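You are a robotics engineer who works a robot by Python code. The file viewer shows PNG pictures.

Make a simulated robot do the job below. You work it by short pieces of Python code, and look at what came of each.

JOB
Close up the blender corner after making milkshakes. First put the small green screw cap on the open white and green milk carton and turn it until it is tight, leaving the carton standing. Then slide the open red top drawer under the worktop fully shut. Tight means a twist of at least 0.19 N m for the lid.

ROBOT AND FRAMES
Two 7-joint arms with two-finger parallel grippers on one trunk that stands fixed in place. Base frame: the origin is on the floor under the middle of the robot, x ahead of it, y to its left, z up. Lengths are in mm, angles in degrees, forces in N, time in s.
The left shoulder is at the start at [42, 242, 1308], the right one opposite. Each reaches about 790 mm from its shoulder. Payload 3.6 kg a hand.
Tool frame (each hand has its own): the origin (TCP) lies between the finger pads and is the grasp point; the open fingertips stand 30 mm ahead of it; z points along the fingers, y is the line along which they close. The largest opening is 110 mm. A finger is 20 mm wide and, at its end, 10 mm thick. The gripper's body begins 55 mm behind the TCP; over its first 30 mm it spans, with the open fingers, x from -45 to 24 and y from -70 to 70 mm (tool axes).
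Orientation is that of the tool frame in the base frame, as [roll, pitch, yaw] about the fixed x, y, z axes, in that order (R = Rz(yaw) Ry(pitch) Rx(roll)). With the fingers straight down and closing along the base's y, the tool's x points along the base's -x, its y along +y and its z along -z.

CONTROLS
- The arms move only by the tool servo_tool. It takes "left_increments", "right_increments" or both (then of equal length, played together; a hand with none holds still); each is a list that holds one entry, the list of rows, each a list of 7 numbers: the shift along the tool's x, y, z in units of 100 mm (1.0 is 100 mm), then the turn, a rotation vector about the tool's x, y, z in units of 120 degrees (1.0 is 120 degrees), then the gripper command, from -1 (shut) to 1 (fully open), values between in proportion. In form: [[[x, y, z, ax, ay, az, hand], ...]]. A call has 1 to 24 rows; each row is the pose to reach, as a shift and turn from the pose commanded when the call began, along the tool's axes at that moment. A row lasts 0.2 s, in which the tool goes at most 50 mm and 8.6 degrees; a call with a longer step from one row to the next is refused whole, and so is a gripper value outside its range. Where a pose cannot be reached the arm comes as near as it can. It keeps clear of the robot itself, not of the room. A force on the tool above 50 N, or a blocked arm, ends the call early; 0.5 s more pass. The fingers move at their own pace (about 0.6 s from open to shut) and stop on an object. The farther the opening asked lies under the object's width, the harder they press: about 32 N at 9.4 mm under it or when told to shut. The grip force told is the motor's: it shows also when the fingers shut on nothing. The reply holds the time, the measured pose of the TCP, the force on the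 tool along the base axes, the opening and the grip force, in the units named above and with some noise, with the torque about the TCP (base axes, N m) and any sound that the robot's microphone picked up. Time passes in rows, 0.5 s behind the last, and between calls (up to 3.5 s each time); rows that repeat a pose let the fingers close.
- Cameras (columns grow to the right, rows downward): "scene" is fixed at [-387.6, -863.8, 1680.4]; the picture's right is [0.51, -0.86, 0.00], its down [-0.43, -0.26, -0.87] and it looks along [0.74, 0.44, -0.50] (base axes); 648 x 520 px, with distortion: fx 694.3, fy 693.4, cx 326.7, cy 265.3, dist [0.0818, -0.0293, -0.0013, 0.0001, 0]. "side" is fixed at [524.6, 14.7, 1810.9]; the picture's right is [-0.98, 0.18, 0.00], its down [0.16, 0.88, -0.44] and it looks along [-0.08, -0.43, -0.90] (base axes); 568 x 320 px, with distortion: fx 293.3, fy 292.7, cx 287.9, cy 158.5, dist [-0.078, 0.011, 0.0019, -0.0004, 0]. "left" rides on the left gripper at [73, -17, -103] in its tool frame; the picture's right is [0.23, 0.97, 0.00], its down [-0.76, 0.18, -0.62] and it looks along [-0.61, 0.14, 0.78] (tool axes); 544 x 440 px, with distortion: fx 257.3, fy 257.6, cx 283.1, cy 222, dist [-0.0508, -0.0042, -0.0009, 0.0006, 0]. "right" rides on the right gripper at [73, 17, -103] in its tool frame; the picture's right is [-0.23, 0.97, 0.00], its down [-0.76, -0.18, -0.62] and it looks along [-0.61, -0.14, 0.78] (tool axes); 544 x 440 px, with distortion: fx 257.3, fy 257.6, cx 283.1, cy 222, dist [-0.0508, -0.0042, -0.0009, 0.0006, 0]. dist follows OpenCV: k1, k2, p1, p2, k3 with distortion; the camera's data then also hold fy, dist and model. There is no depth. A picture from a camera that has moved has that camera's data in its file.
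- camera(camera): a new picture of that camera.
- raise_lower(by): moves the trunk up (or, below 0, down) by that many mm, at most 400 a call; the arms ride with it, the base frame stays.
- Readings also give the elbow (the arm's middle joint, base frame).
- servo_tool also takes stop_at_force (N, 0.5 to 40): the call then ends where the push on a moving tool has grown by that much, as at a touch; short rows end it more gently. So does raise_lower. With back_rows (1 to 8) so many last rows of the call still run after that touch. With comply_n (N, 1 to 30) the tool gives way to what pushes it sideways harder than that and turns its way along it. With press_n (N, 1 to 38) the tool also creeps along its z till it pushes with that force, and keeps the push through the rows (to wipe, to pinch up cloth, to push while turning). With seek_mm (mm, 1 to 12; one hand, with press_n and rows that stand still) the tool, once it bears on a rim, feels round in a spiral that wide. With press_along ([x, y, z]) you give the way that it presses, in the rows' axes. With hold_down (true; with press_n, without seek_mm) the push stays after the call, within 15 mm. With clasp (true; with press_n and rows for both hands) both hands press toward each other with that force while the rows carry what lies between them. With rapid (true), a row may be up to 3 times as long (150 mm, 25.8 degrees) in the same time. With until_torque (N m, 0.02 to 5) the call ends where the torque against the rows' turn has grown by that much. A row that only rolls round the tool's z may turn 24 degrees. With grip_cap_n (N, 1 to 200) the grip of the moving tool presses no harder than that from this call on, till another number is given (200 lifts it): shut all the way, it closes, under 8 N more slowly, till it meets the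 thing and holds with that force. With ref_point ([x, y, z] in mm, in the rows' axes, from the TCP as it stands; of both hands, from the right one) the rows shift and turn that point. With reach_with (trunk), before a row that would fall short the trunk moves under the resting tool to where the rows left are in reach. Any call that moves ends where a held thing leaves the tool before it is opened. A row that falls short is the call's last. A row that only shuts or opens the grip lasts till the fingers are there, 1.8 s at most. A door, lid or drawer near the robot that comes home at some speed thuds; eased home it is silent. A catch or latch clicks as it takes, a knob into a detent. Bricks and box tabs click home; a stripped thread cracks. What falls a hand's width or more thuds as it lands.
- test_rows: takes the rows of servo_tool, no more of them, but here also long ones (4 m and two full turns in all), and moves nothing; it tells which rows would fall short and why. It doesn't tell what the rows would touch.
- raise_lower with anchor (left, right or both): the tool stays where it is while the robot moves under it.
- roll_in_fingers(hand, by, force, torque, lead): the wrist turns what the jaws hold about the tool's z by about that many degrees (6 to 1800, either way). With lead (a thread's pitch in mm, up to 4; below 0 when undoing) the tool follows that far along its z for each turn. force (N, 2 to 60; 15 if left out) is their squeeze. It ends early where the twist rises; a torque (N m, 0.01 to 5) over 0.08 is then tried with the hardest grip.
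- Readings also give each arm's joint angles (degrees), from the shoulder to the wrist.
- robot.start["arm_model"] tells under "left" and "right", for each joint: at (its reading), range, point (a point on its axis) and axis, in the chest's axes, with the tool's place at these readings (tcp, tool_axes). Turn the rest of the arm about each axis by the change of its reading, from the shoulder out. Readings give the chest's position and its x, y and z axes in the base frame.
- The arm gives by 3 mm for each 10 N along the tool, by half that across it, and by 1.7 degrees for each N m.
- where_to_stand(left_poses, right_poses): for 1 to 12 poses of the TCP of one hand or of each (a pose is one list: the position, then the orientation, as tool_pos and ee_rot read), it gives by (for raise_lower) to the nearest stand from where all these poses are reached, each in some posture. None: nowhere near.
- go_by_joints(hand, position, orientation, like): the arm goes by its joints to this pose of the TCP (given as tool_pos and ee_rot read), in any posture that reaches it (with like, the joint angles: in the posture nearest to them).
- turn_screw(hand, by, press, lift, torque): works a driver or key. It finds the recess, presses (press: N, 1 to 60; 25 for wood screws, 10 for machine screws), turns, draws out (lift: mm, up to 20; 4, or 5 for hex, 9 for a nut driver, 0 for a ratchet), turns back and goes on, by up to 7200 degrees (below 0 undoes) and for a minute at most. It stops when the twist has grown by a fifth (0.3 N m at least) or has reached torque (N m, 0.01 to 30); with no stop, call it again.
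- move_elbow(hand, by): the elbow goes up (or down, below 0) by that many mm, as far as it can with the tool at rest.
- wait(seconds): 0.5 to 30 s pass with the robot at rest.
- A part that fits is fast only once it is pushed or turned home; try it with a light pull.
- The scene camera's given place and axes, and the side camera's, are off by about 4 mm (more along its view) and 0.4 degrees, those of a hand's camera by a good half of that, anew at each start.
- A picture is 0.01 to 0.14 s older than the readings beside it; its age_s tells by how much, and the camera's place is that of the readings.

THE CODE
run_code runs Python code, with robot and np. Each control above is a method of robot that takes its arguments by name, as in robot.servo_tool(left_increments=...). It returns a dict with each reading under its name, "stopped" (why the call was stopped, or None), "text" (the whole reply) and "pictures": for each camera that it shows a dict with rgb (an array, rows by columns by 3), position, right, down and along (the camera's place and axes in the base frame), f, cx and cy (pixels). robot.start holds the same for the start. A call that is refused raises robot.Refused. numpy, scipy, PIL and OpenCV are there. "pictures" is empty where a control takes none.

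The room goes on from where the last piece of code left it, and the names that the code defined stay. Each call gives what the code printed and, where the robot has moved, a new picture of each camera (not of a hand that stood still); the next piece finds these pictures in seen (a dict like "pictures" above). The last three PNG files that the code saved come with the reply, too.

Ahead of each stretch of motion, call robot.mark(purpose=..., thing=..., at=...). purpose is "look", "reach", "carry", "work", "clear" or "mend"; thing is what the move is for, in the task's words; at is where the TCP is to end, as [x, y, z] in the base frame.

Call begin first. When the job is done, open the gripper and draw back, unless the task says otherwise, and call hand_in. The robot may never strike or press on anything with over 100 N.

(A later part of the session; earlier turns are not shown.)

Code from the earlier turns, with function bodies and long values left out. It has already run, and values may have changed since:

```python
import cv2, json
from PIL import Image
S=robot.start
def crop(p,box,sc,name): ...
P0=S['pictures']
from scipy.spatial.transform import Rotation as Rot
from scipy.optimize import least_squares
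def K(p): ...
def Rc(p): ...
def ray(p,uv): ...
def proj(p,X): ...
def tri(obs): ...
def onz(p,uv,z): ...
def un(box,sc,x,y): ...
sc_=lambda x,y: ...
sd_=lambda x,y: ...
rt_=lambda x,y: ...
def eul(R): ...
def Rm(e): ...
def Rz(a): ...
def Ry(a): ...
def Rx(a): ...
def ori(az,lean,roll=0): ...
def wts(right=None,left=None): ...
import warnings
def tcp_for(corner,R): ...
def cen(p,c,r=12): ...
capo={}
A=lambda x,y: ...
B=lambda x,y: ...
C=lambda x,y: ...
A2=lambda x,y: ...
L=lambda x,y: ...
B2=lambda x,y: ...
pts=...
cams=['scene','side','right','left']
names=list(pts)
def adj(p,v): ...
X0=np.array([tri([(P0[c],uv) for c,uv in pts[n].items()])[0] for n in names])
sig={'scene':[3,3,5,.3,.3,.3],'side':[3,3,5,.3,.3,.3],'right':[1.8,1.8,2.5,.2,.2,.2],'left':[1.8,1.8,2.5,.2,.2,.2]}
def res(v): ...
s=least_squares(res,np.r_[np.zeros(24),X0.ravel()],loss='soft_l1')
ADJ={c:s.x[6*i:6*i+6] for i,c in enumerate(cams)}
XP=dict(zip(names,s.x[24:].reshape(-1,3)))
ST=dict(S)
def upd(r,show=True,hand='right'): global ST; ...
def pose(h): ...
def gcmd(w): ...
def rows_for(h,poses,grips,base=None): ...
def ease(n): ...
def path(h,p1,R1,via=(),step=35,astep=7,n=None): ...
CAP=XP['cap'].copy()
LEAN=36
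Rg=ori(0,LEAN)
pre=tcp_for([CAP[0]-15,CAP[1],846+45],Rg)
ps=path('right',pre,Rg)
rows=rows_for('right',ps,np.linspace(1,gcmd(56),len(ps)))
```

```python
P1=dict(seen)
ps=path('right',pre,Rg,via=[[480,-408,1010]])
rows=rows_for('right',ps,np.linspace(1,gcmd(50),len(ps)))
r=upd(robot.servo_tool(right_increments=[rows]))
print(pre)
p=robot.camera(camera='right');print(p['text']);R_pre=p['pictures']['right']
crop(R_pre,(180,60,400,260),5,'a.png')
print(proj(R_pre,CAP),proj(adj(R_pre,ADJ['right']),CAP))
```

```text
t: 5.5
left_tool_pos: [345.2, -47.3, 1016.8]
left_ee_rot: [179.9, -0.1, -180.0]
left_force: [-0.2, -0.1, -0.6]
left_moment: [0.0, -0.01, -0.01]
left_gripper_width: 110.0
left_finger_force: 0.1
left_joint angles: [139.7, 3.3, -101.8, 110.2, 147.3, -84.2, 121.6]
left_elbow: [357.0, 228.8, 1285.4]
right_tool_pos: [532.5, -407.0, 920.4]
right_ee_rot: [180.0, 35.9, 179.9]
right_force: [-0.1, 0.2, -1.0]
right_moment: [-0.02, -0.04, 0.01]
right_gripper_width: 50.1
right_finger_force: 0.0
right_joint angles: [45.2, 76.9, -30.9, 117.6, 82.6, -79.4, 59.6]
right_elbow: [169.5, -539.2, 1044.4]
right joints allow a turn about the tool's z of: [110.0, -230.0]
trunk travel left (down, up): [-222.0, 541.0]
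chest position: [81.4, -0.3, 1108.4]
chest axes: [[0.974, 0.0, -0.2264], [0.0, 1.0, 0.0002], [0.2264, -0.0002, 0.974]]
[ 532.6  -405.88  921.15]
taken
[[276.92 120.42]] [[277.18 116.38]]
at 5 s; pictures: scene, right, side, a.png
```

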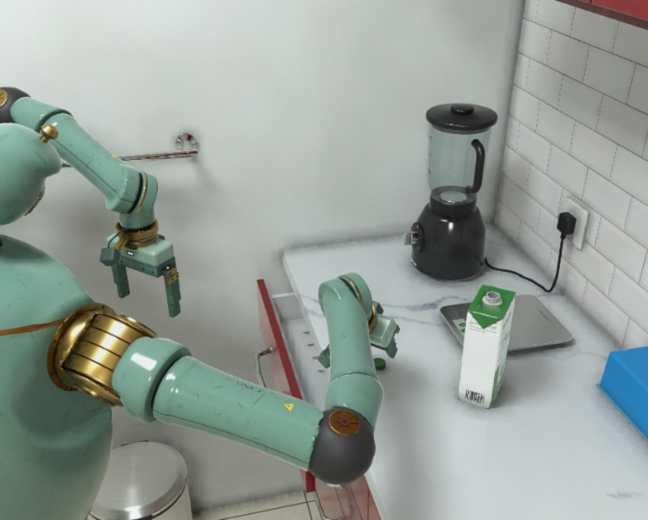

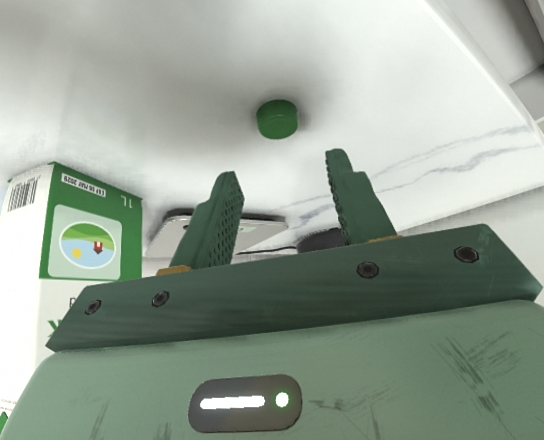

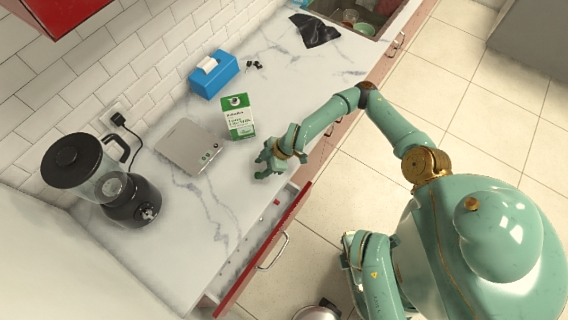

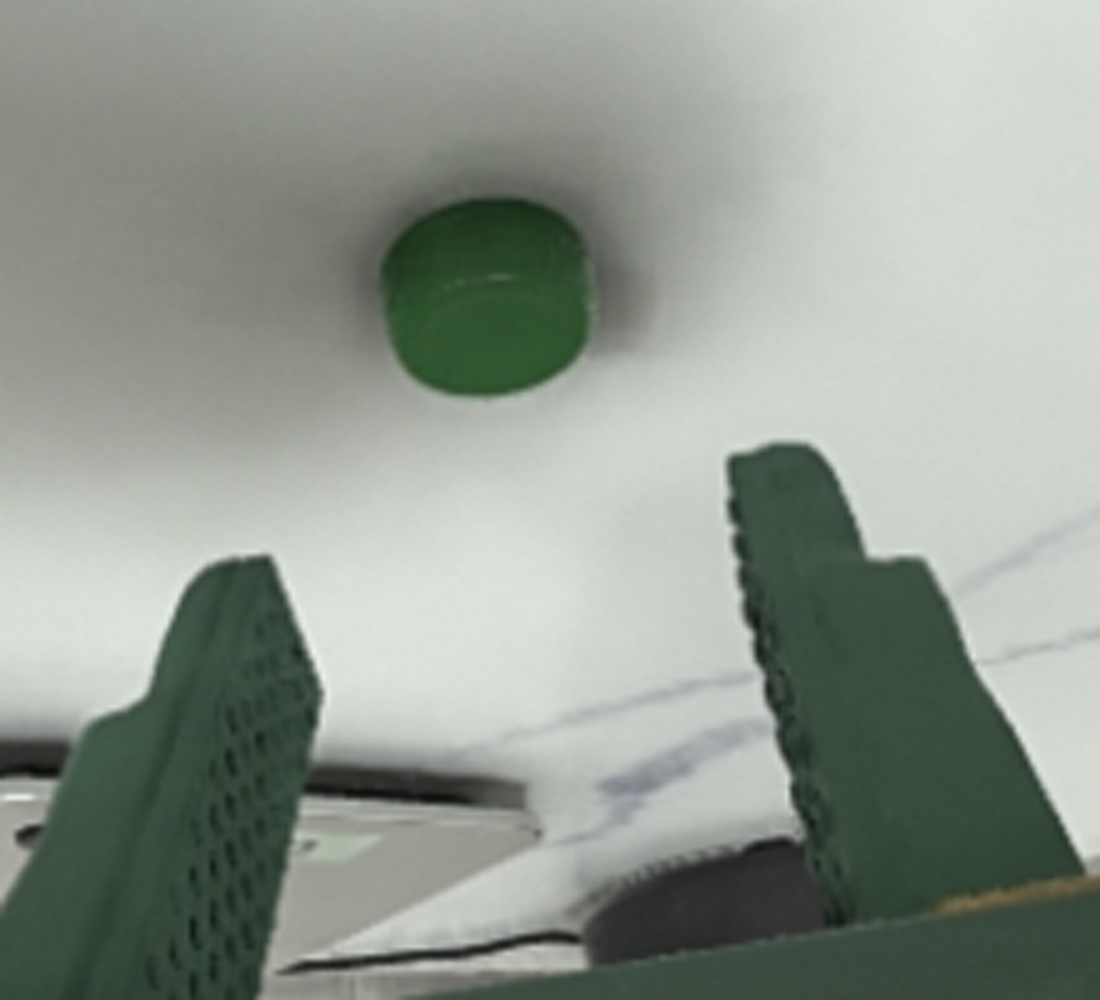

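```python
D=lambda x,y:un((180,60),5,x,y)
p0,R0=pose('right')
tips=[(R_pre,p0+R0@np.array(t),uv) for t,uv in [([10,-25.05,30],D(271,556)),([-10,-25.05,30],D(322,692)),([10,25.05,30],D(727,458))]]
pS,RS=np.array(S['right_tool_pos']),Rm(S['right_ee_rot'])
tips+=[(P0['right'],pS+RS@np.array(t),uv) for t,uv in [([10,-55,30],C(62,527)),([-10,-55,30],C(117,630)),([10,55,30],C(850,360)),([-10,55,30],C(848,490))]]
for p,X,uv in tips: print(np.array(uv),proj(p,X)[0]-uv,proj(adj(p,ADJ['right']),X)[0]-uv)
def outline(p,c,r=30,sc=8,thr=12):
    im=p['rgb'].astype(np.float32);x0,y0=int(c[0])-r,int(c[1])-r
    w=cv2.resize(im[y0:y0+2*r+1,x0:x0+2*r+1],None,fx=sc,fy=sc,interpolation=cv2.INTER_CUBIC)
    m=(w[...,1]-w[...,0])>thr
    cs,_=cv2.findContours(m.astype(np.uint8),cv2.RETR_EXTERNAL,cv2.CHAIN_APPROX_NONE)
    cc=[k for k in cs if cv2.pointPolygonTest(k,(sc*r,sc*r),False)>0][0][:,0]
    return np.array([un((x0,y0),sc,*q) for q in cc[::10]])
th=np.linspace(0,2*np.pi,120,endpoint=False)
def circ(c,r,R=np.eye(3)): return np.array(c)+np.c_[r*np.cos(th),r*np.sin(th),0*th]@R.T
from scipy.spatial import ConvexHull
def sild(p,X,ol):
    eq=ConvexHull(proj(p,X)).equations; return (ol@eq[:,:2].T+eq[:,2]).max(1)
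def capX(c,r,h,R=np.eye(3)): return np.r_[circ(c,r,R),circ(c+R@[0,0,h-1],r,R),circ(c+R@[0,0,h],r-1,R)]
ol=outline(R_pre,(277,119),thr=20)
crop(R_pre,(0,140,160,300),6,'b.png')
for q in (R_pre,adj(R_pre,ADJ['right'])):
  for rr in (12.5,13,13.5):
    f=least_squares(lambda v:sild(q,capX(v[:3],rr,v[3]),ol),[557,-406,846,11]);print(rr,f.x,np.std(f.fun))
```

```text
[233.8 170.8] [1.77 0.97] [ 1.63 -3.19]
[244. 198.] [2.47 2.2 ] [ 2.38 -1.41]
[325.  151.2] [-2.08  1.66] [-1.29 -2.73]
[185.12 181.38] [8.37 2.93] [ 7.79 -1.01]
[198.88 207.12] [8.   3.49] [7.51 0.05]
[382.12 139.62] [-0.24  4.54] [1.09 0.16]
[381.62 172.12] [0.23 4.12] [1.38 0.34]
12.5 [ 552.87 -405.27  850.31    9.98] 0.4057142589603316
13 [ 558.4  -405.89  845.86   10.35] 0.4059290584238129
13.5 [ 563.93 -406.5   841.41   10.72] 0.40615113389129637
12.5 [ 554.79 -406.05  851.81   10.01] 0.4060739550124343
13 [ 560.32 -406.66  847.37   10.38] 0.4063048369119659
13.5 [ 565.86 -407.27  842.93   10.75] 0.4065421788622316
at 5 s; pictures: b.png
```

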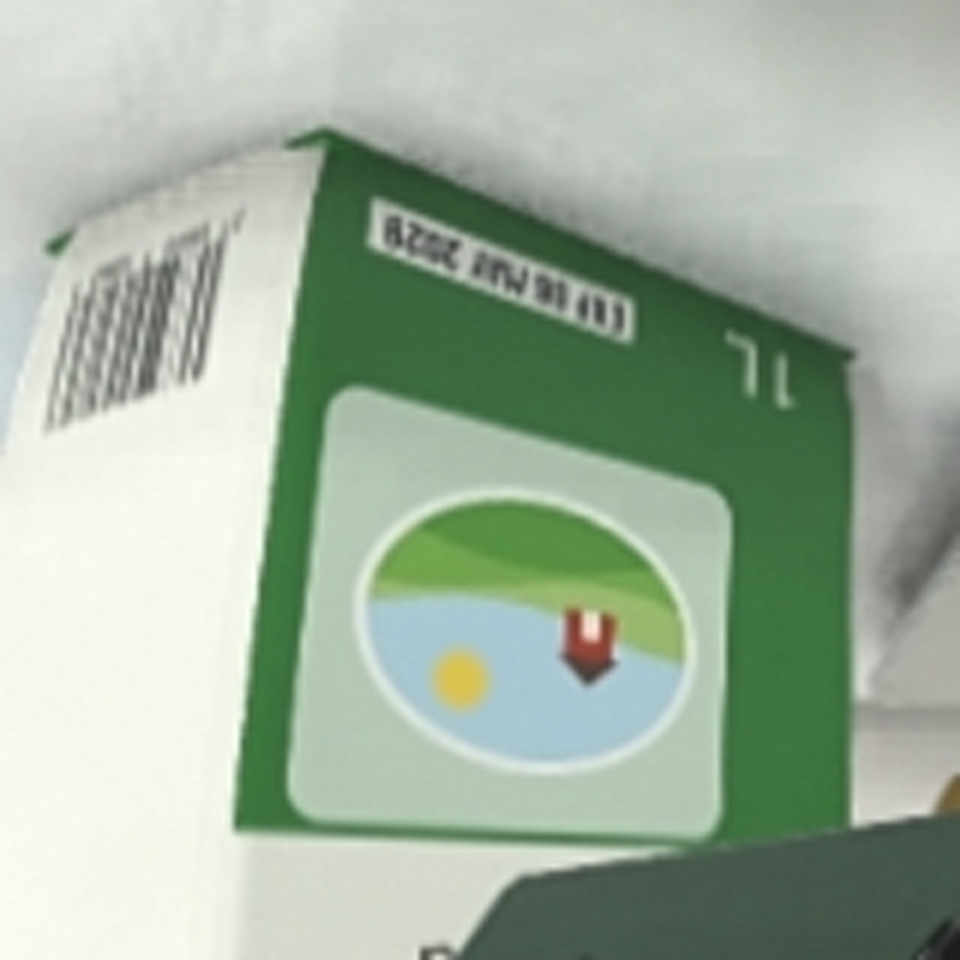

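```python
E=lambda x,y:un((0,140),6,x,y)
VIEWS={c:(P0[c],c) for c in cams};VIEWS['rpre']=(R_pre,'right')
pts['cap']['rpre']=tuple(proj(R_pre,[558.4,-405.89,845.86+5.1])[0])
pts['bnl']['rpre']=E(324,127);pts['bnr']['rpre']=E(44,246);pts['bfl']['rpre']=E(858,354)
def res(v):
    r=[];V={c:v[6*i:6*i+6] for i,c in enumerate(cams)};X=v[26:].reshape(-1,3)
    Q={k:adj(p,V[c]) for k,(p,c) in VIEWS.items()}
    for c in cams: r+=list(V[c]/sig[c])
    for j,n in enumerate(names):
        for c,uv in pts[n].items(): r+=list((proj(Q[c],X[j])[0]-uv)/(0.2 if n=='cap' else 0.5))
    for p,Xt,uv in tips: r+=list((proj(adj(p,V['right']),Xt)[0]-uv)/[5,2.5])
    r+=list(v[24:26])
    return np.array(r)
s=least_squares(res,np.r_[np.zeros(26),np.array([XP[n] for n in names]).ravel()],loss='soft_l1')
ADJ={c:s.x[6*i:6*i+6] for i,c in enumerate(cams)};print(ADJ,np.std(s.fun[24:]))
XP=dict(zip(names,s.x[26:].reshape(-1,3)))
for n in names: print(n,XP[n])
```

```text
{'scene': array([-1.14,  0.77,  2.44,  0.23,  0.25, -0.33]), 'side': array([ 0.23,  0.07,  1.21, -0.08, -0.01,  0.17]), 'right': array([ 0.76,  0.84,  0.32,  0.27, -0.11,  0.12]), 'left': array([-0.48, -0.64, -1.42,  0.07,  0.2 , -0.38])} 0.5632271763406269
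cap [ 556.49 -404.99  854.8 ]
neck [ 588.9  -593.89 1053.12]
tnl [ 542.95 -569.68 1040.63]
tnr [ 547.15 -625.76 1040.93]
tfr [ 635.73 -618.52 1040.54]
tfl [ 630.4  -562.04 1040.36]
bnl [ 543.52 -569.75  849.86]
bnr [ 547.41 -625.3   850.68]
bfl [ 630.16 -562.4   850.39]
dr_out [ 365.42 -360.38  805.19]
dr_in [ 375.79 -371.76  805.35]
dr_bot [ 365.28 -359.85  668.63]
dl_out [750.43  24.66 806.31]
h_r [ 499.85 -223.63  737.83]
h_l [ 614.05 -109.61  738.03]
btn [ 693.16 -544.86  869.19]
at 5 s; pictures: none, as the robot has not moved
```

```python
tg=tcp_for([556,-405.4,852.2],Rg)
robot.mark(purpose='reach',thing='small green screw cap',at=[float(v) for v in tg])
ps=path('right',tg,Rg,via=[tg+[0,0,18]],n=8)
r=upd(robot.servo_tool(right_increments=[rows_for('right',ps,np.linspace(gcmd(50),gcmd(38),8))],stop_at_force=4),False)
def brief(r,h='right'):
    print('stopped:',r['stopped'],{k:v for k,v in r.items() if (k.startswith(h) or k in('t','chest position') or not (k.startswith('left') or k.startswith('right') or k in ('text','pictures','stopped','chest axes','trunk travel left (down, up)')))})
brief(r);print(tg)
R_g=robot.camera(camera='right')['pictures']['right']
crop(R_g,(220,120,340,230),8,'a.png')
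```

```text
stopped: None {'t': 8.5, 'right_tool_pos': [547.7, -403.0, 883.4], 'right_ee_rot': [-179.9, 36.2, 180.0], 'right_force': [0.3, 0.1, 0.5], 'right_moment': [0.01, 0.01, -0.03], 'right_gripper_width': 37.1, 'right_finger_force': 0.0, 'right_joint angles': [42.9, 72.1, -32.7, 113.6, 75.9, -76.0, 57.6], 'right_elbow': [177.3, -532.3, 1022.6], "right joints allow a turn about the tool's z of": [120.0, -230.0], 'chest position': [82.1, -0.2, 1108.5]}
[ 546.46 -405.4   882.35]
at 9 s; pictures: scene, right, side, a.png
```

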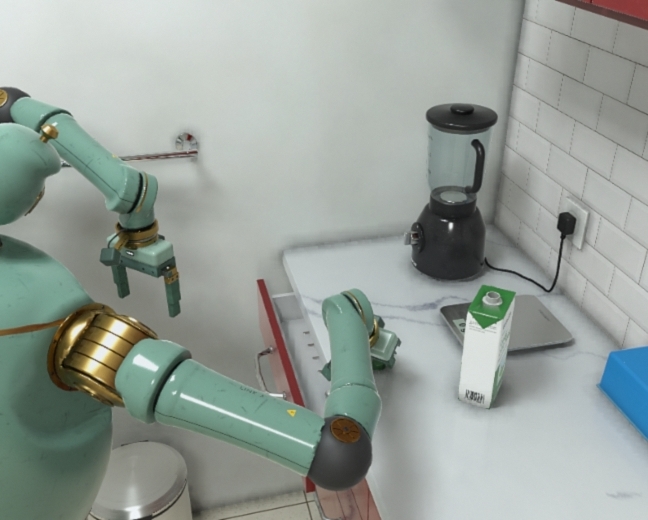

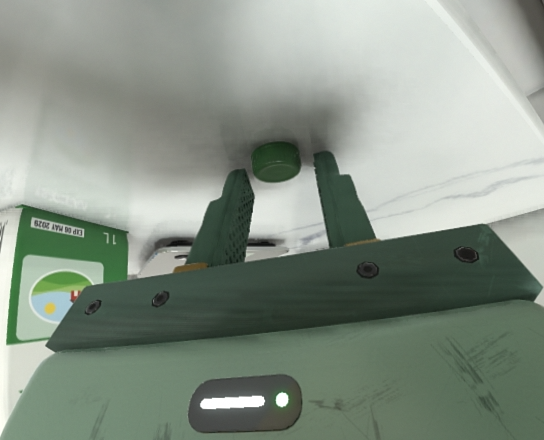

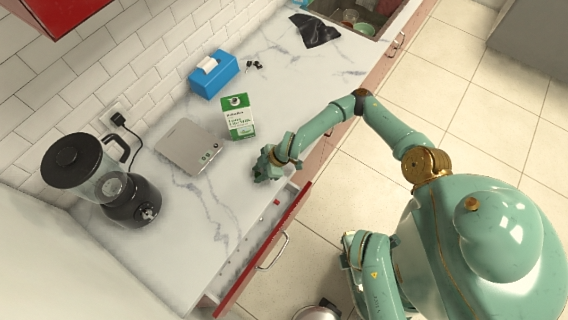

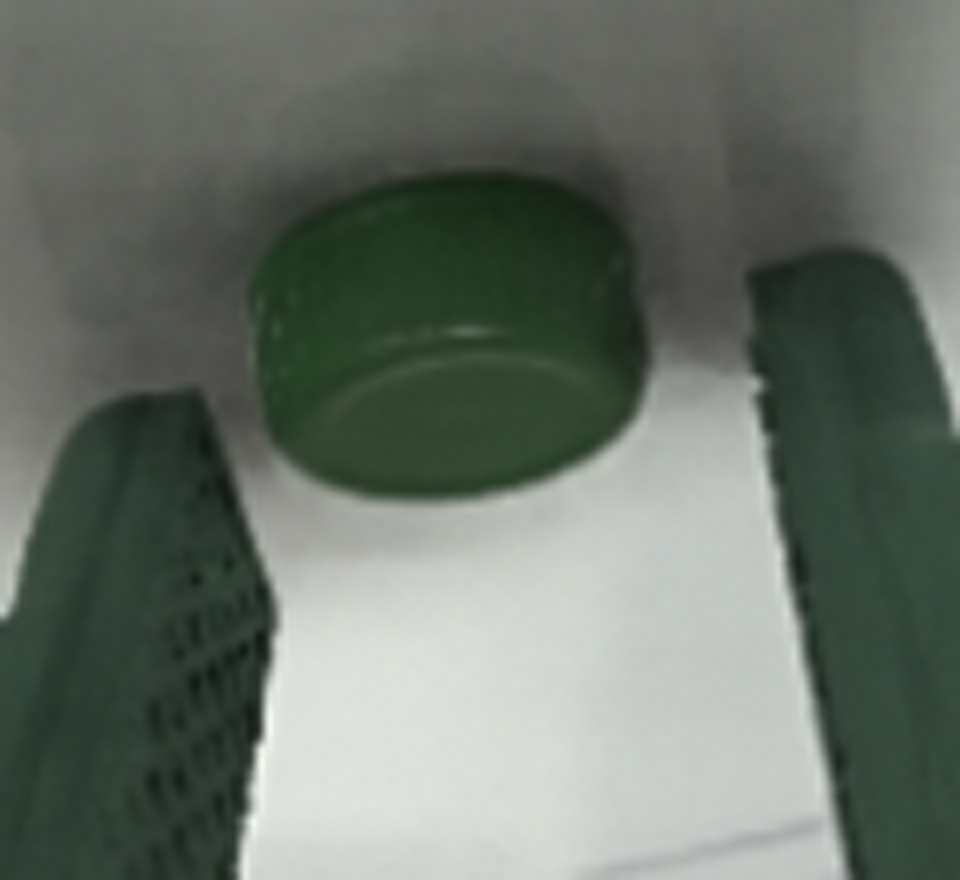

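```python
CAMT={'right':None}
pS,RS=np.array(S['right_tool_pos']),Rm(S['right_ee_rot'])
def avgpic(c,n=6):
    ps=[robot.camera(camera=c)['pictures'][c] for _ in range(n)]
    q=dict(ps[0]);q['rgb']=np.mean([p['rgb'] for p in ps],0).round().astype(np.uint8)
    for k in('position','right','down','along'): q[k]=np.mean([p[k] for p in ps],0)
    q['sd']=np.std([p['position'] for p in ps],0)
    return q
R_g=avgpic('right');print(R_g['position'],R_g['sd'])
p0,R0=pose('right');print(R0.T@(R_g['position']-p0),RS.T@(P0['right']['position']-pS))
ol2=outline(R_g,(276,162),r=34,thr=14)
for a in (np.zeros(6),ADJ['right']):
    f=least_squares(lambda v:np.r_[sild(adj(R_pre,a),capX(v[:3],v[4],v[3]),ol),sild(adj(R_g,a),capX(v[:3],v[4],v[3]),ol2)],[557,-406,846,11,13],loss='soft_l1',f_scale=.4);print(f.x,np.std(f.fun))
print('corner',p0+R0@[10,0,30])
```

```text
[ 427.6 -387.4  922.5] [0. 0. 0.]
[  73.82   15.42 -102.51] [  73.67   14.95 -103.73]
[ 561.62 -407.04  842.49   11.57   13.16] 0.8924976490142464
[ 563.56 -406.57  843.39   11.75   13.21] 0.8865136926966922
corner [ 557.35 -403.05  853.29]
at 9 s; pictures: none, as the robot has not moved
```

```python
RCT=np.mean([Rc(P0['right'])@RS,Rc(R_g)@R0,Rc(R_pre)@Rg,Rc(P1['right'])@RS],0);U_,_,V_=np.linalg.svd(RCT);RCT=U_@V_;print(RCT)
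def tool_from(p):
    R=Rc(p).T@RCT;return p['position']-R@np.array([73,17,-103.]),R
for p in (P0['right'],P1['right'],R_pre,R_g):
    t,R=tool_from(p);print(t,np.array(eul(R)))
a=robot.camera(camera='right');b=robot.camera(camera='right');print(a.keys(),np.abs(a['pictures']['right']['rgb'].astype(int)-b['pictures']['right']['rgb']).mean())
def overlay(p,box,sc,sets,name):
    x0,y0,x1,y1=box;c=cv2.resize(p['rgb'][y0:y1,x0:x1],None,fx=sc,fy=sc,interpolation=cv2.INTER_CUBIC).copy()
    for uv,col in sets:
        for u_,v_ in np.atleast_2d(uv): cv2.circle(c,(int(round((u_-x0+.5)*sc-.5)),int(round((v_-y0+.5)*sc-.5))),1,col,-1)
    Image.fromarray(c).save(name)
overlay(R_g,(220,120,340,230),8,[(ol2,(255,0,0)),(proj(adj(R_g,ADJ['right']),capX(f.x[:3],f.x[4],f.x[3])),(255,255,0))],'a.png')
overlay(R_pre,(220,70,340,180),8,[(ol,(255,0,0)),(proj(adj(R_pre,ADJ['right']),capX(f.x[:3],f.x[4],f.x[3])),(255,255,0))],'b.png')
```

```text
[[-0.23  0.97  0.  ]
 [-0.76 -0.18 -0.62]
 [-0.61 -0.14  0.78]]
[ 338.   -423.45 1243.75] [-179.94    0.03 -179.87]
[ 337.03 -423.17 1044.45] [-179.84    0.   -179.91]
[ 534.53 -406.95  921.06] [179.91  36.05 179.9 ]
[ 547.28 -404.52  882.36] [-179.85   36.12 -179.93]
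dict_keys(['stopped', 'text', 'taken', 'pictures']) 7.878035873440285
at 9 s; pictures: a.png, b.png
```

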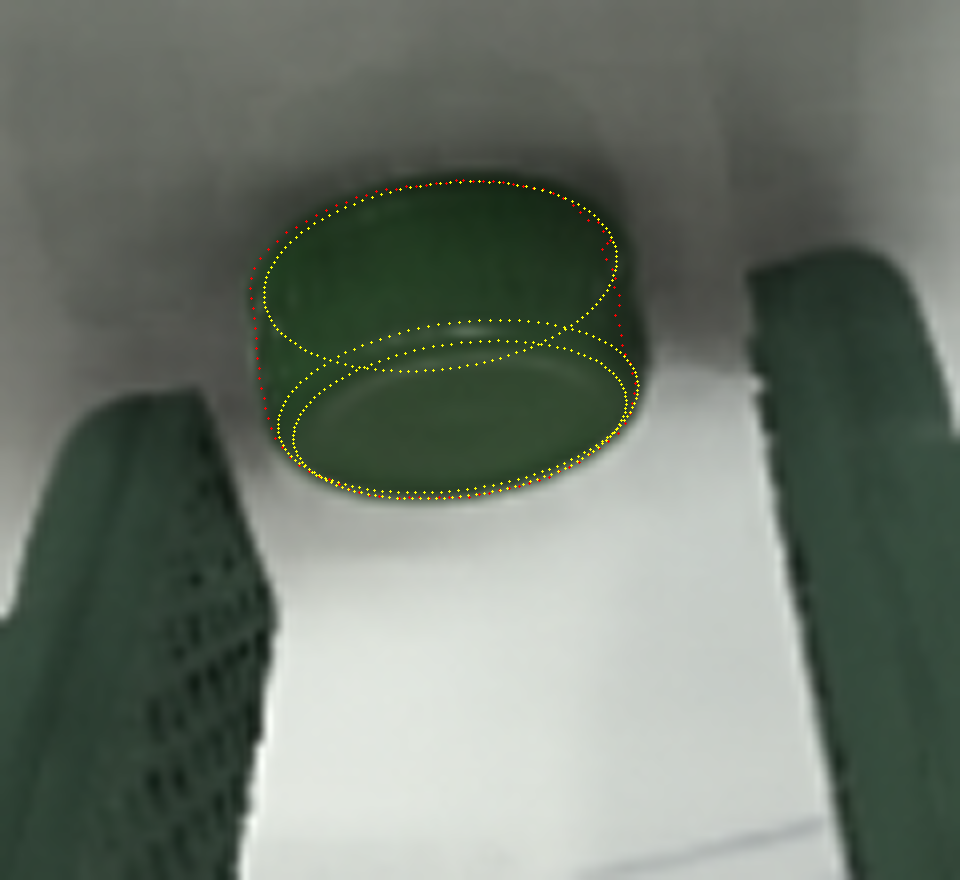

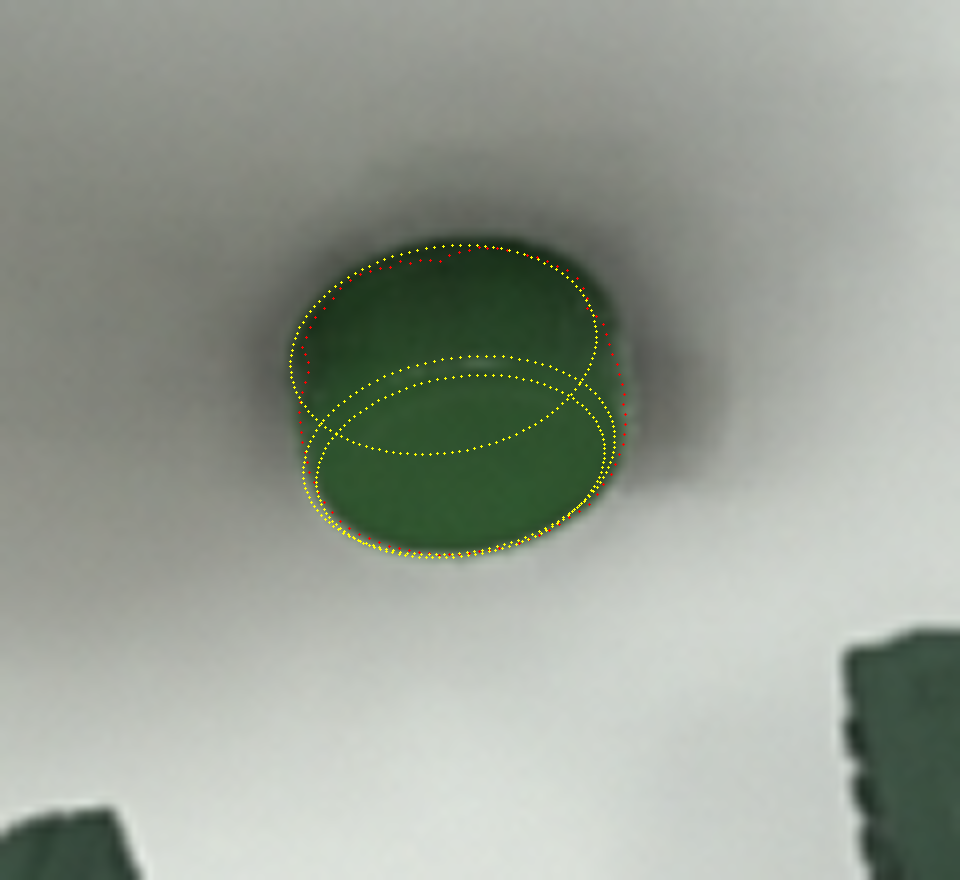

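```python
from scipy.ndimage import map_coordinates
def edges(p,X,ch=(1,0,1),rng=3.0,sign=1,step=1.0):
    uv=proj(p,X);H=ConvexHull(uv);v=uv[H.vertices];v=np.r_[v,v[:1]]
    sl=np.r_[0,np.cumsum(np.linalg.norm(np.diff(v,axis=0),axis=1))];s=np.arange(0,sl[-1],step)
    q=np.c_[np.interp(s,sl,v[:,0]),np.interp(s,sl,v[:,1])];t=np.roll(q,-1,0)-np.roll(q,1,0);t/=np.linalg.norm(t,axis=1)[:,None]
    n=np.c_[t[:,1],-t[:,0]];n*=np.sign(((q-q.mean(0))*n).sum(1))[:,None]
    im=p['rgb'].astype(float)@np.array(ch,float);d=np.arange(-rng,rng+.01,.1);out=[]
    for a,b in zip(q,n):
        w=a+d[:,None]*b;g=np.gradient(map_coordinates(im,[w[:,1],w[:,0]],order=3))
        g=np.abs(g) if sign==0 else g*sign
        out.append(w[np.argmax(g)])
    return np.array(out)
def setpose(p,t,R):
    q=dict(p);q['position']=np.array(t)+R@np.array([73,17,-103.]);q['right'],q['down'],q['along']=RCT@R.T;return q
CMD={'right':(np.array([547.3,-404.7,882.9]),Rg)}
Rg_=setpose(R_g,CMD['right'][0],tool_from(R_g)[1]);Rp_=setpose(R_pre,CMD['right'][0]-[13.96,1.6,-38.05],tool_from(R_pre)[1])
EO={}
for k,p in dict(g=Rg_,pre=Rp_,r0=P0['right'],l0=P0['left'],sc=P0['scene'],sd=P0['side']).items():
    x=np.array([556,-405.5,849.,10.5])
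    if k in('r0','l0','sc','sd'): x[:3]=onz(p,capo[dict(r0='right',l0='left',sc='scene',sd='side')[k]],854)-[0,0,5]
    for it in range(3):
        e=edges(p,capX(x[:3],13,x[3]),rng=4 if it==0 and k in('g','pre') else 1.5)
        f=least_squares(lambda v:np.r_[sild(p,capX(v[:3],13,v[3]),e),(v[3]-10.5)/2],x,loss='soft_l1',f_scale=.3);x=f.x
    EO[k]=e;dd=np.linalg.norm(x[:3]-p['position']);print(k,x,np.std(f.fun),'radius if at 556',13*np.linalg.norm([556,-405.5,849]-p['position'])/dd)
SD=avgpic('side');crop(SD,(235,140,295,200),14,'a.png')
t,R=CMD['right']
overlay(SD,(235,140,295,200),14,[(proj(adj(SD,ADJ['side']),[t+R@[a,b,c] for a in(-10,10) for b in (18.5,28.5) for c in range(-50,31,5)]),(255,0,0)),(EO['sd'],(255,255,0))],'b.png')
```

```text
g [ 550.89 -405.58  849.29   10.58] 0.27160065463001726 radius if at 556 13.40447328422415
pre [ 551.49 -404.62  849.54   10.48] 0.37767994962403645 radius if at 556 13.286205569809354
r0 [ 553.62 -405.98  847.22   10.73] 0.13623942466926123 radius if at 556 12.99218652881609
l0 [ 559.57 -402.28  850.82   10.24] 0.13828220169380298 radius if at 556 13.02892480210285
sc [ 559.93 -411.72  858.61    9.88] 0.10078396956708813 radius if at 556 13.051525645755866
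sd [ 557.98 -412.52  830.72   10.39] 0.1265882037527342 radius if at 556 12.761704199338903
at 9 s; pictures: a.png, b.png
```

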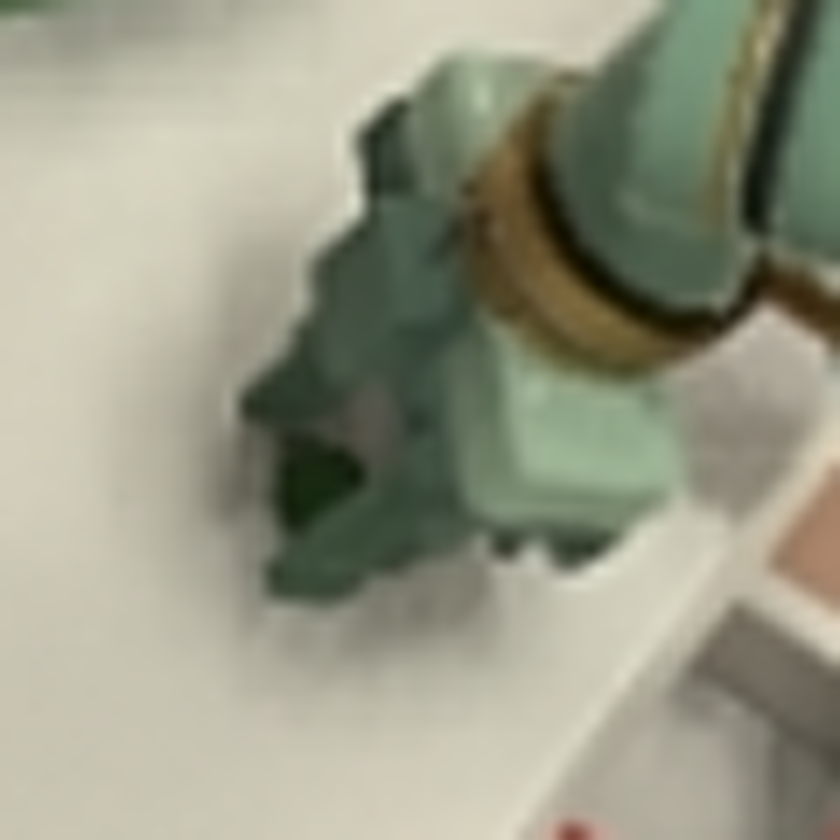

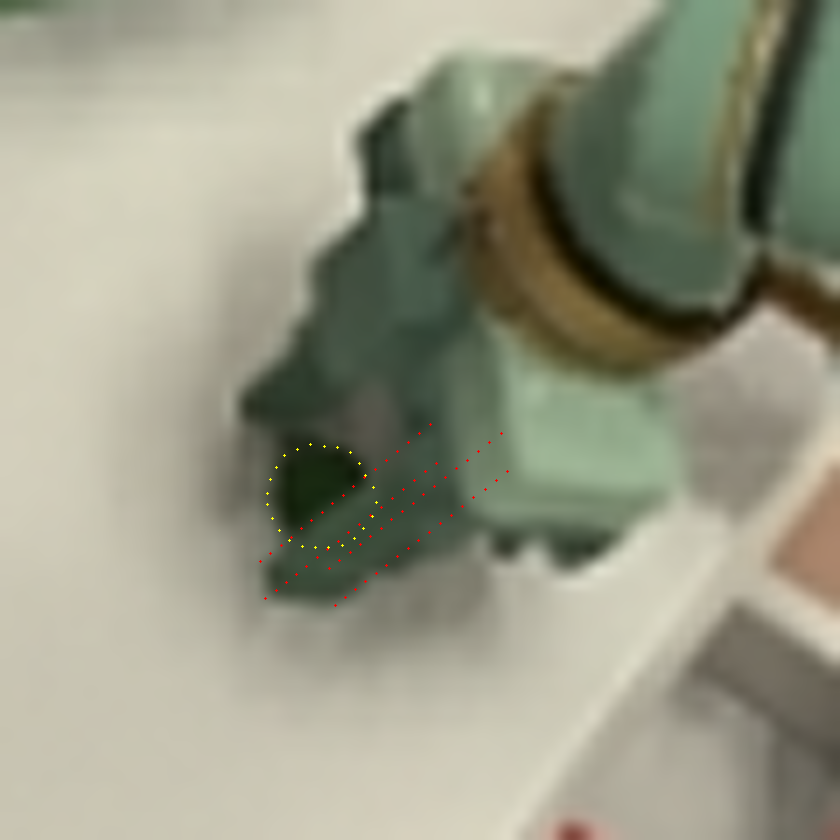

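```python
def path(h,p1,R1,via=(),step=35,astep=7,n=None,start=None):
    p0,R0=start or CMD[h];cp=np.array([p0,*via,p1],float)
    from math import comb
    m=len(cp)-1;u=np.linspace(0,1,200)
    cv=sum(comb(m,i)*((1-u)**(m-i)*u**i)[:,None]*cp[i] for i in range(m+1))
    sl=np.r_[0,np.cumsum(np.linalg.norm(np.diff(cv,axis=0),axis=1))]+1e-9*u
    rv=Rot.from_matrix(R0.T@R1).as_rotvec()
    n=n or int(max(2,np.ceil(1.4*max(sl[-1]/step,np.degrees(np.linalg.norm(rv))/astep))))
    return [(np.array([np.interp(s*sl[-1],sl,cv[:,k]) for k in range(3)]),R0@Rot.from_rotvec(rv*s).as_matrix()) for s in ease(n)]
def go(h,ps,grips,**kw):
    if np.isscalar(grips): grips=[grips]*len(ps)
    r=upd(robot.servo_tool(**{h+'_increments':[rows_for(h,ps,grips,CMD[h])]},**kw),False)
    CMD[h]=ps[-1] if not r['stopped'] else pose(h)
    brief(r,h);print('cmd',CMD[h][0]);return r
t,R=CMD['right'];t1=t+[-2,-0.7,-1.3]
r=go('right',[(t1,R),(t1,R)],[gcmd(33),-1])
R_c=avgpic('right',4);crop(R_c,(220,120,340,230),8,'a.png')
```

```text
stopped: None {'t': 9.2, 'right_tool_pos': [546.9, -404.1, 882.3], 'right_ee_rot': [180.0, 36.2, 180.0], 'right_force': [0.1, 0.1, 1.4], 'right_moment': [-0.05, 0.0, 0.02], 'right_gripper_width': 26.3, 'right_finger_force': 32.0, 'right_joint angles': [42.5, 72.6, -32.7, 114.0, 75.9, -75.7, 57.8], 'right_elbow': [176.7, -534.7, 1022.1], "right joints allow a turn about the tool's z of": [120.0, -230.0], 'chest position': [82.0, -0.1, 1108.6]}
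cmd [ 545.3 -405.4  881.6]
at 9 s; pictures: scene, right, side, a.png
```

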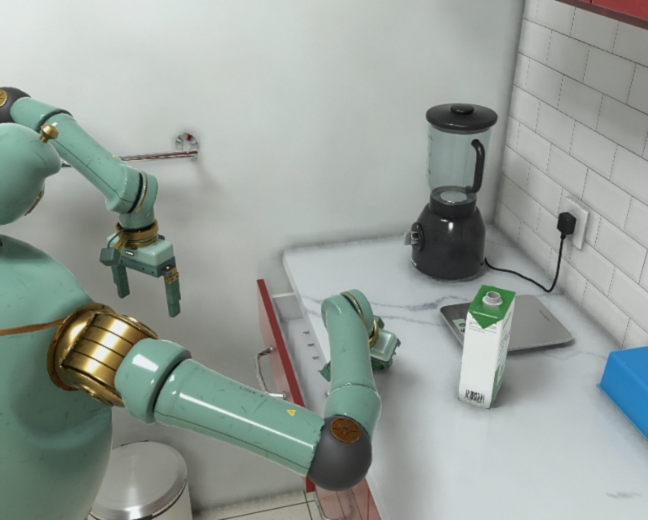

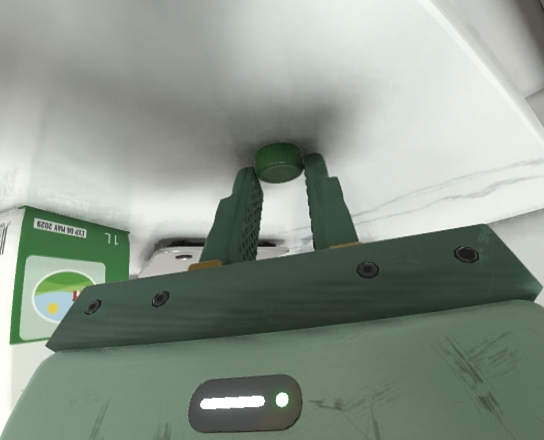

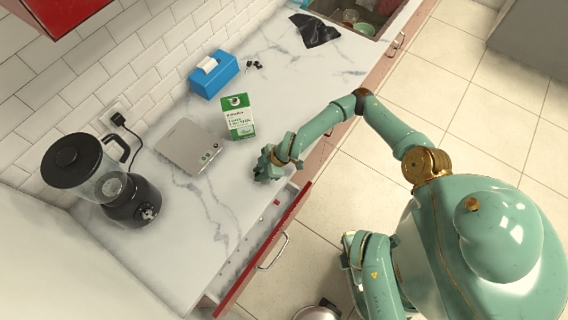

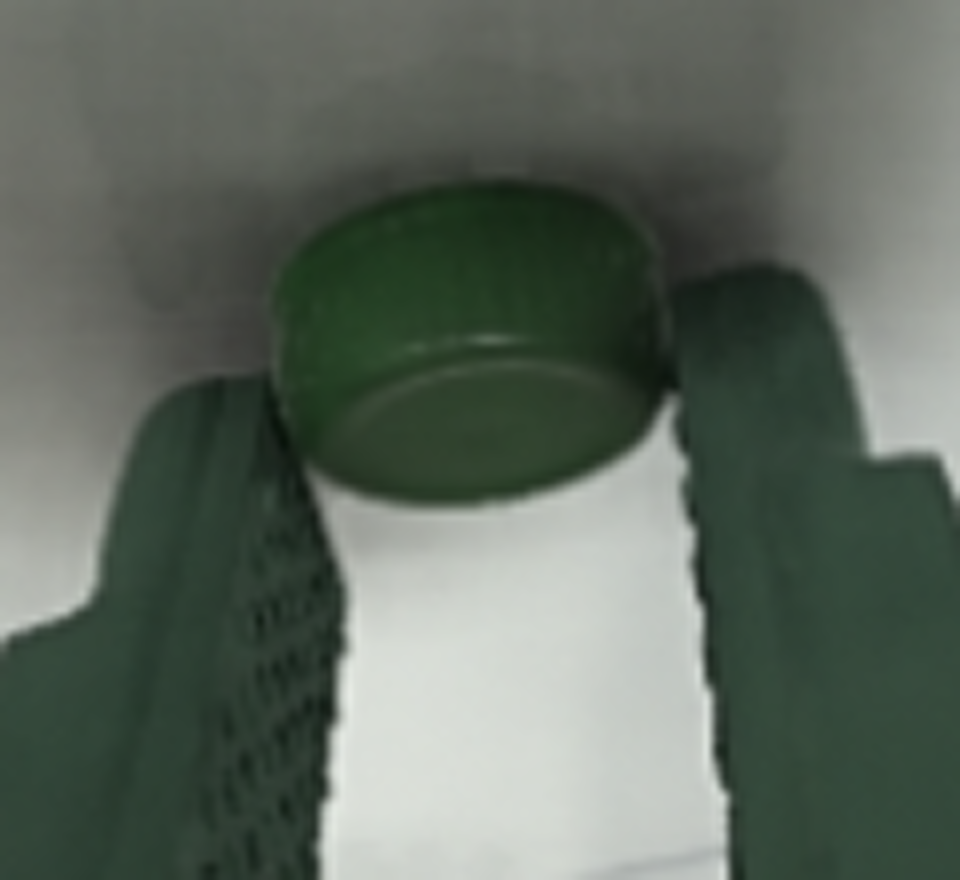

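```python
NECK=XP['neck'].copy()
R1=ori(15,LEAN);t1=tcp_for(NECK+[0,0,22],R1)
ps=path('right',t1,R1,via=[[545,-405,1090],[550,-440,1135]])
# clearance of hand to carton box
hp=np.array([[a,b,c] for a in(-10,10) for b in(-36,36) for c in(30,0,-30)]+[[a,b,c] for a in(-45,24) for b in(-85,85) for c in(-55,-100)]+[[95,b,-103] for b in(-15,50)],float)
Rk=Rz(4.8)
def clr(p,R):
    X=(p+hp@R.T-[589,-594,950])@Rk;return np.linalg.norm(np.maximum(np.abs(X)-[45,29,100],0),axis=1).min()
print(len(ps),[round(clr(*q)) for q in ps])
st=[(tcp_for(NECK+[0,0,-3],ori(a,LEAN)),ori(a,LEAN)) for a in (15,0,-20,-40,-60,-70,-80,-85,-90)]
al=ps+st
print(robot.test_rows(right_increments=[rows_for('right',al[-24:],[-1]*24,CMD['right'])])['text'])
st=[(tcp_for(NECK+[0,0,-3],ori(a,LEAN)),ori(a,LEAN)) for a in (15,18,21,24,27,30)]
print(robot.test_rows(right_increments=[rows_for('right',ps+st,[-1]*24,CMD['right'])])['text'])
```

```text
15 [78, 77, 77, 76, 73, 75, 72, 77, 70, 48, 34, 32, 29, 27, 26]
every row is in reach
every row is in reach
at 9 s; pictures: scene, side
```

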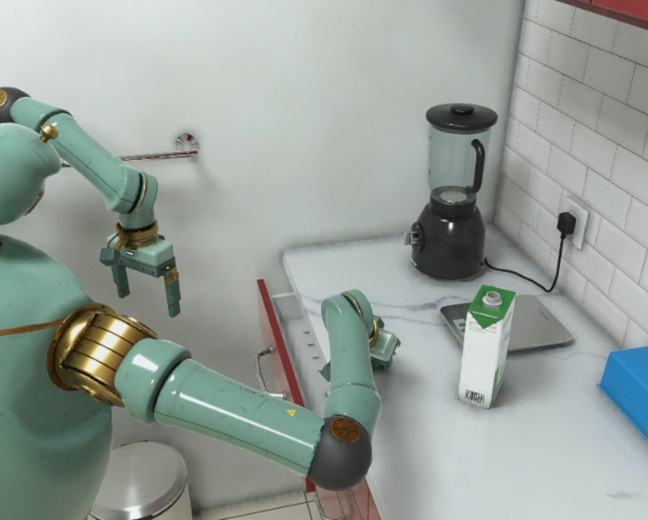

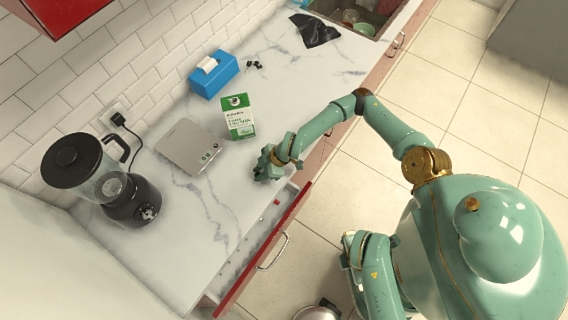

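```python
SC0=avgpic('scene',8);SD0=avgpic('side',8)
robot.mark(purpose='carry',thing='small green screw cap',at=[float(v) for v in tcp_for(NECK,ori(22,LEAN))])
R1=ori(0,LEAN);t1=tcp_for(NECK+[0,12,28],R1)
ps=path('right',t1,R1,via=[[545,-405,1090],[550,-440,1135]])
r=go('right',ps,-1)
H1=avgpic('right',6);H1c=CMD['right'];crop(H1,(200,70,360,210),7,'a.png')
SC1=avgpic('scene',6);SD1=avgpic('side',6)
crop(SC1,(450,250,530,330),12,'b.png');crop(SD1,(210,75,270,135),14,'c.png')
print(tool_from(H1)[0])
```

```text
stopped: None {'t': 12.6, 'right_tool_pos': [582.0, -582.2, 1111.3], 'right_ee_rot': [180.0, 36.1, -180.0], 'right_force': [-0.5, 0.0, 0.1], 'right_moment': [0.05, 0.0, -0.01], 'right_gripper_width': 26.3, 'right_finger_force': 31.9, 'right_joint angles': [86.1, 64.5, -26.3, 69.9, 105.6, -116.8, 31.6], 'right_elbow': [246.8, -519.3, 1088.9], "right joints allow a turn about the tool's z of": [140.0, -200.0], 'chest position': [82.3, -0.3, 1108.5]}
cmd [ 579.36 -581.89 1111.27]
[ 579.94 -582.7  1109.7 ]
at 13 s; pictures: scene, right, side, a.png, b.png, c.png
```

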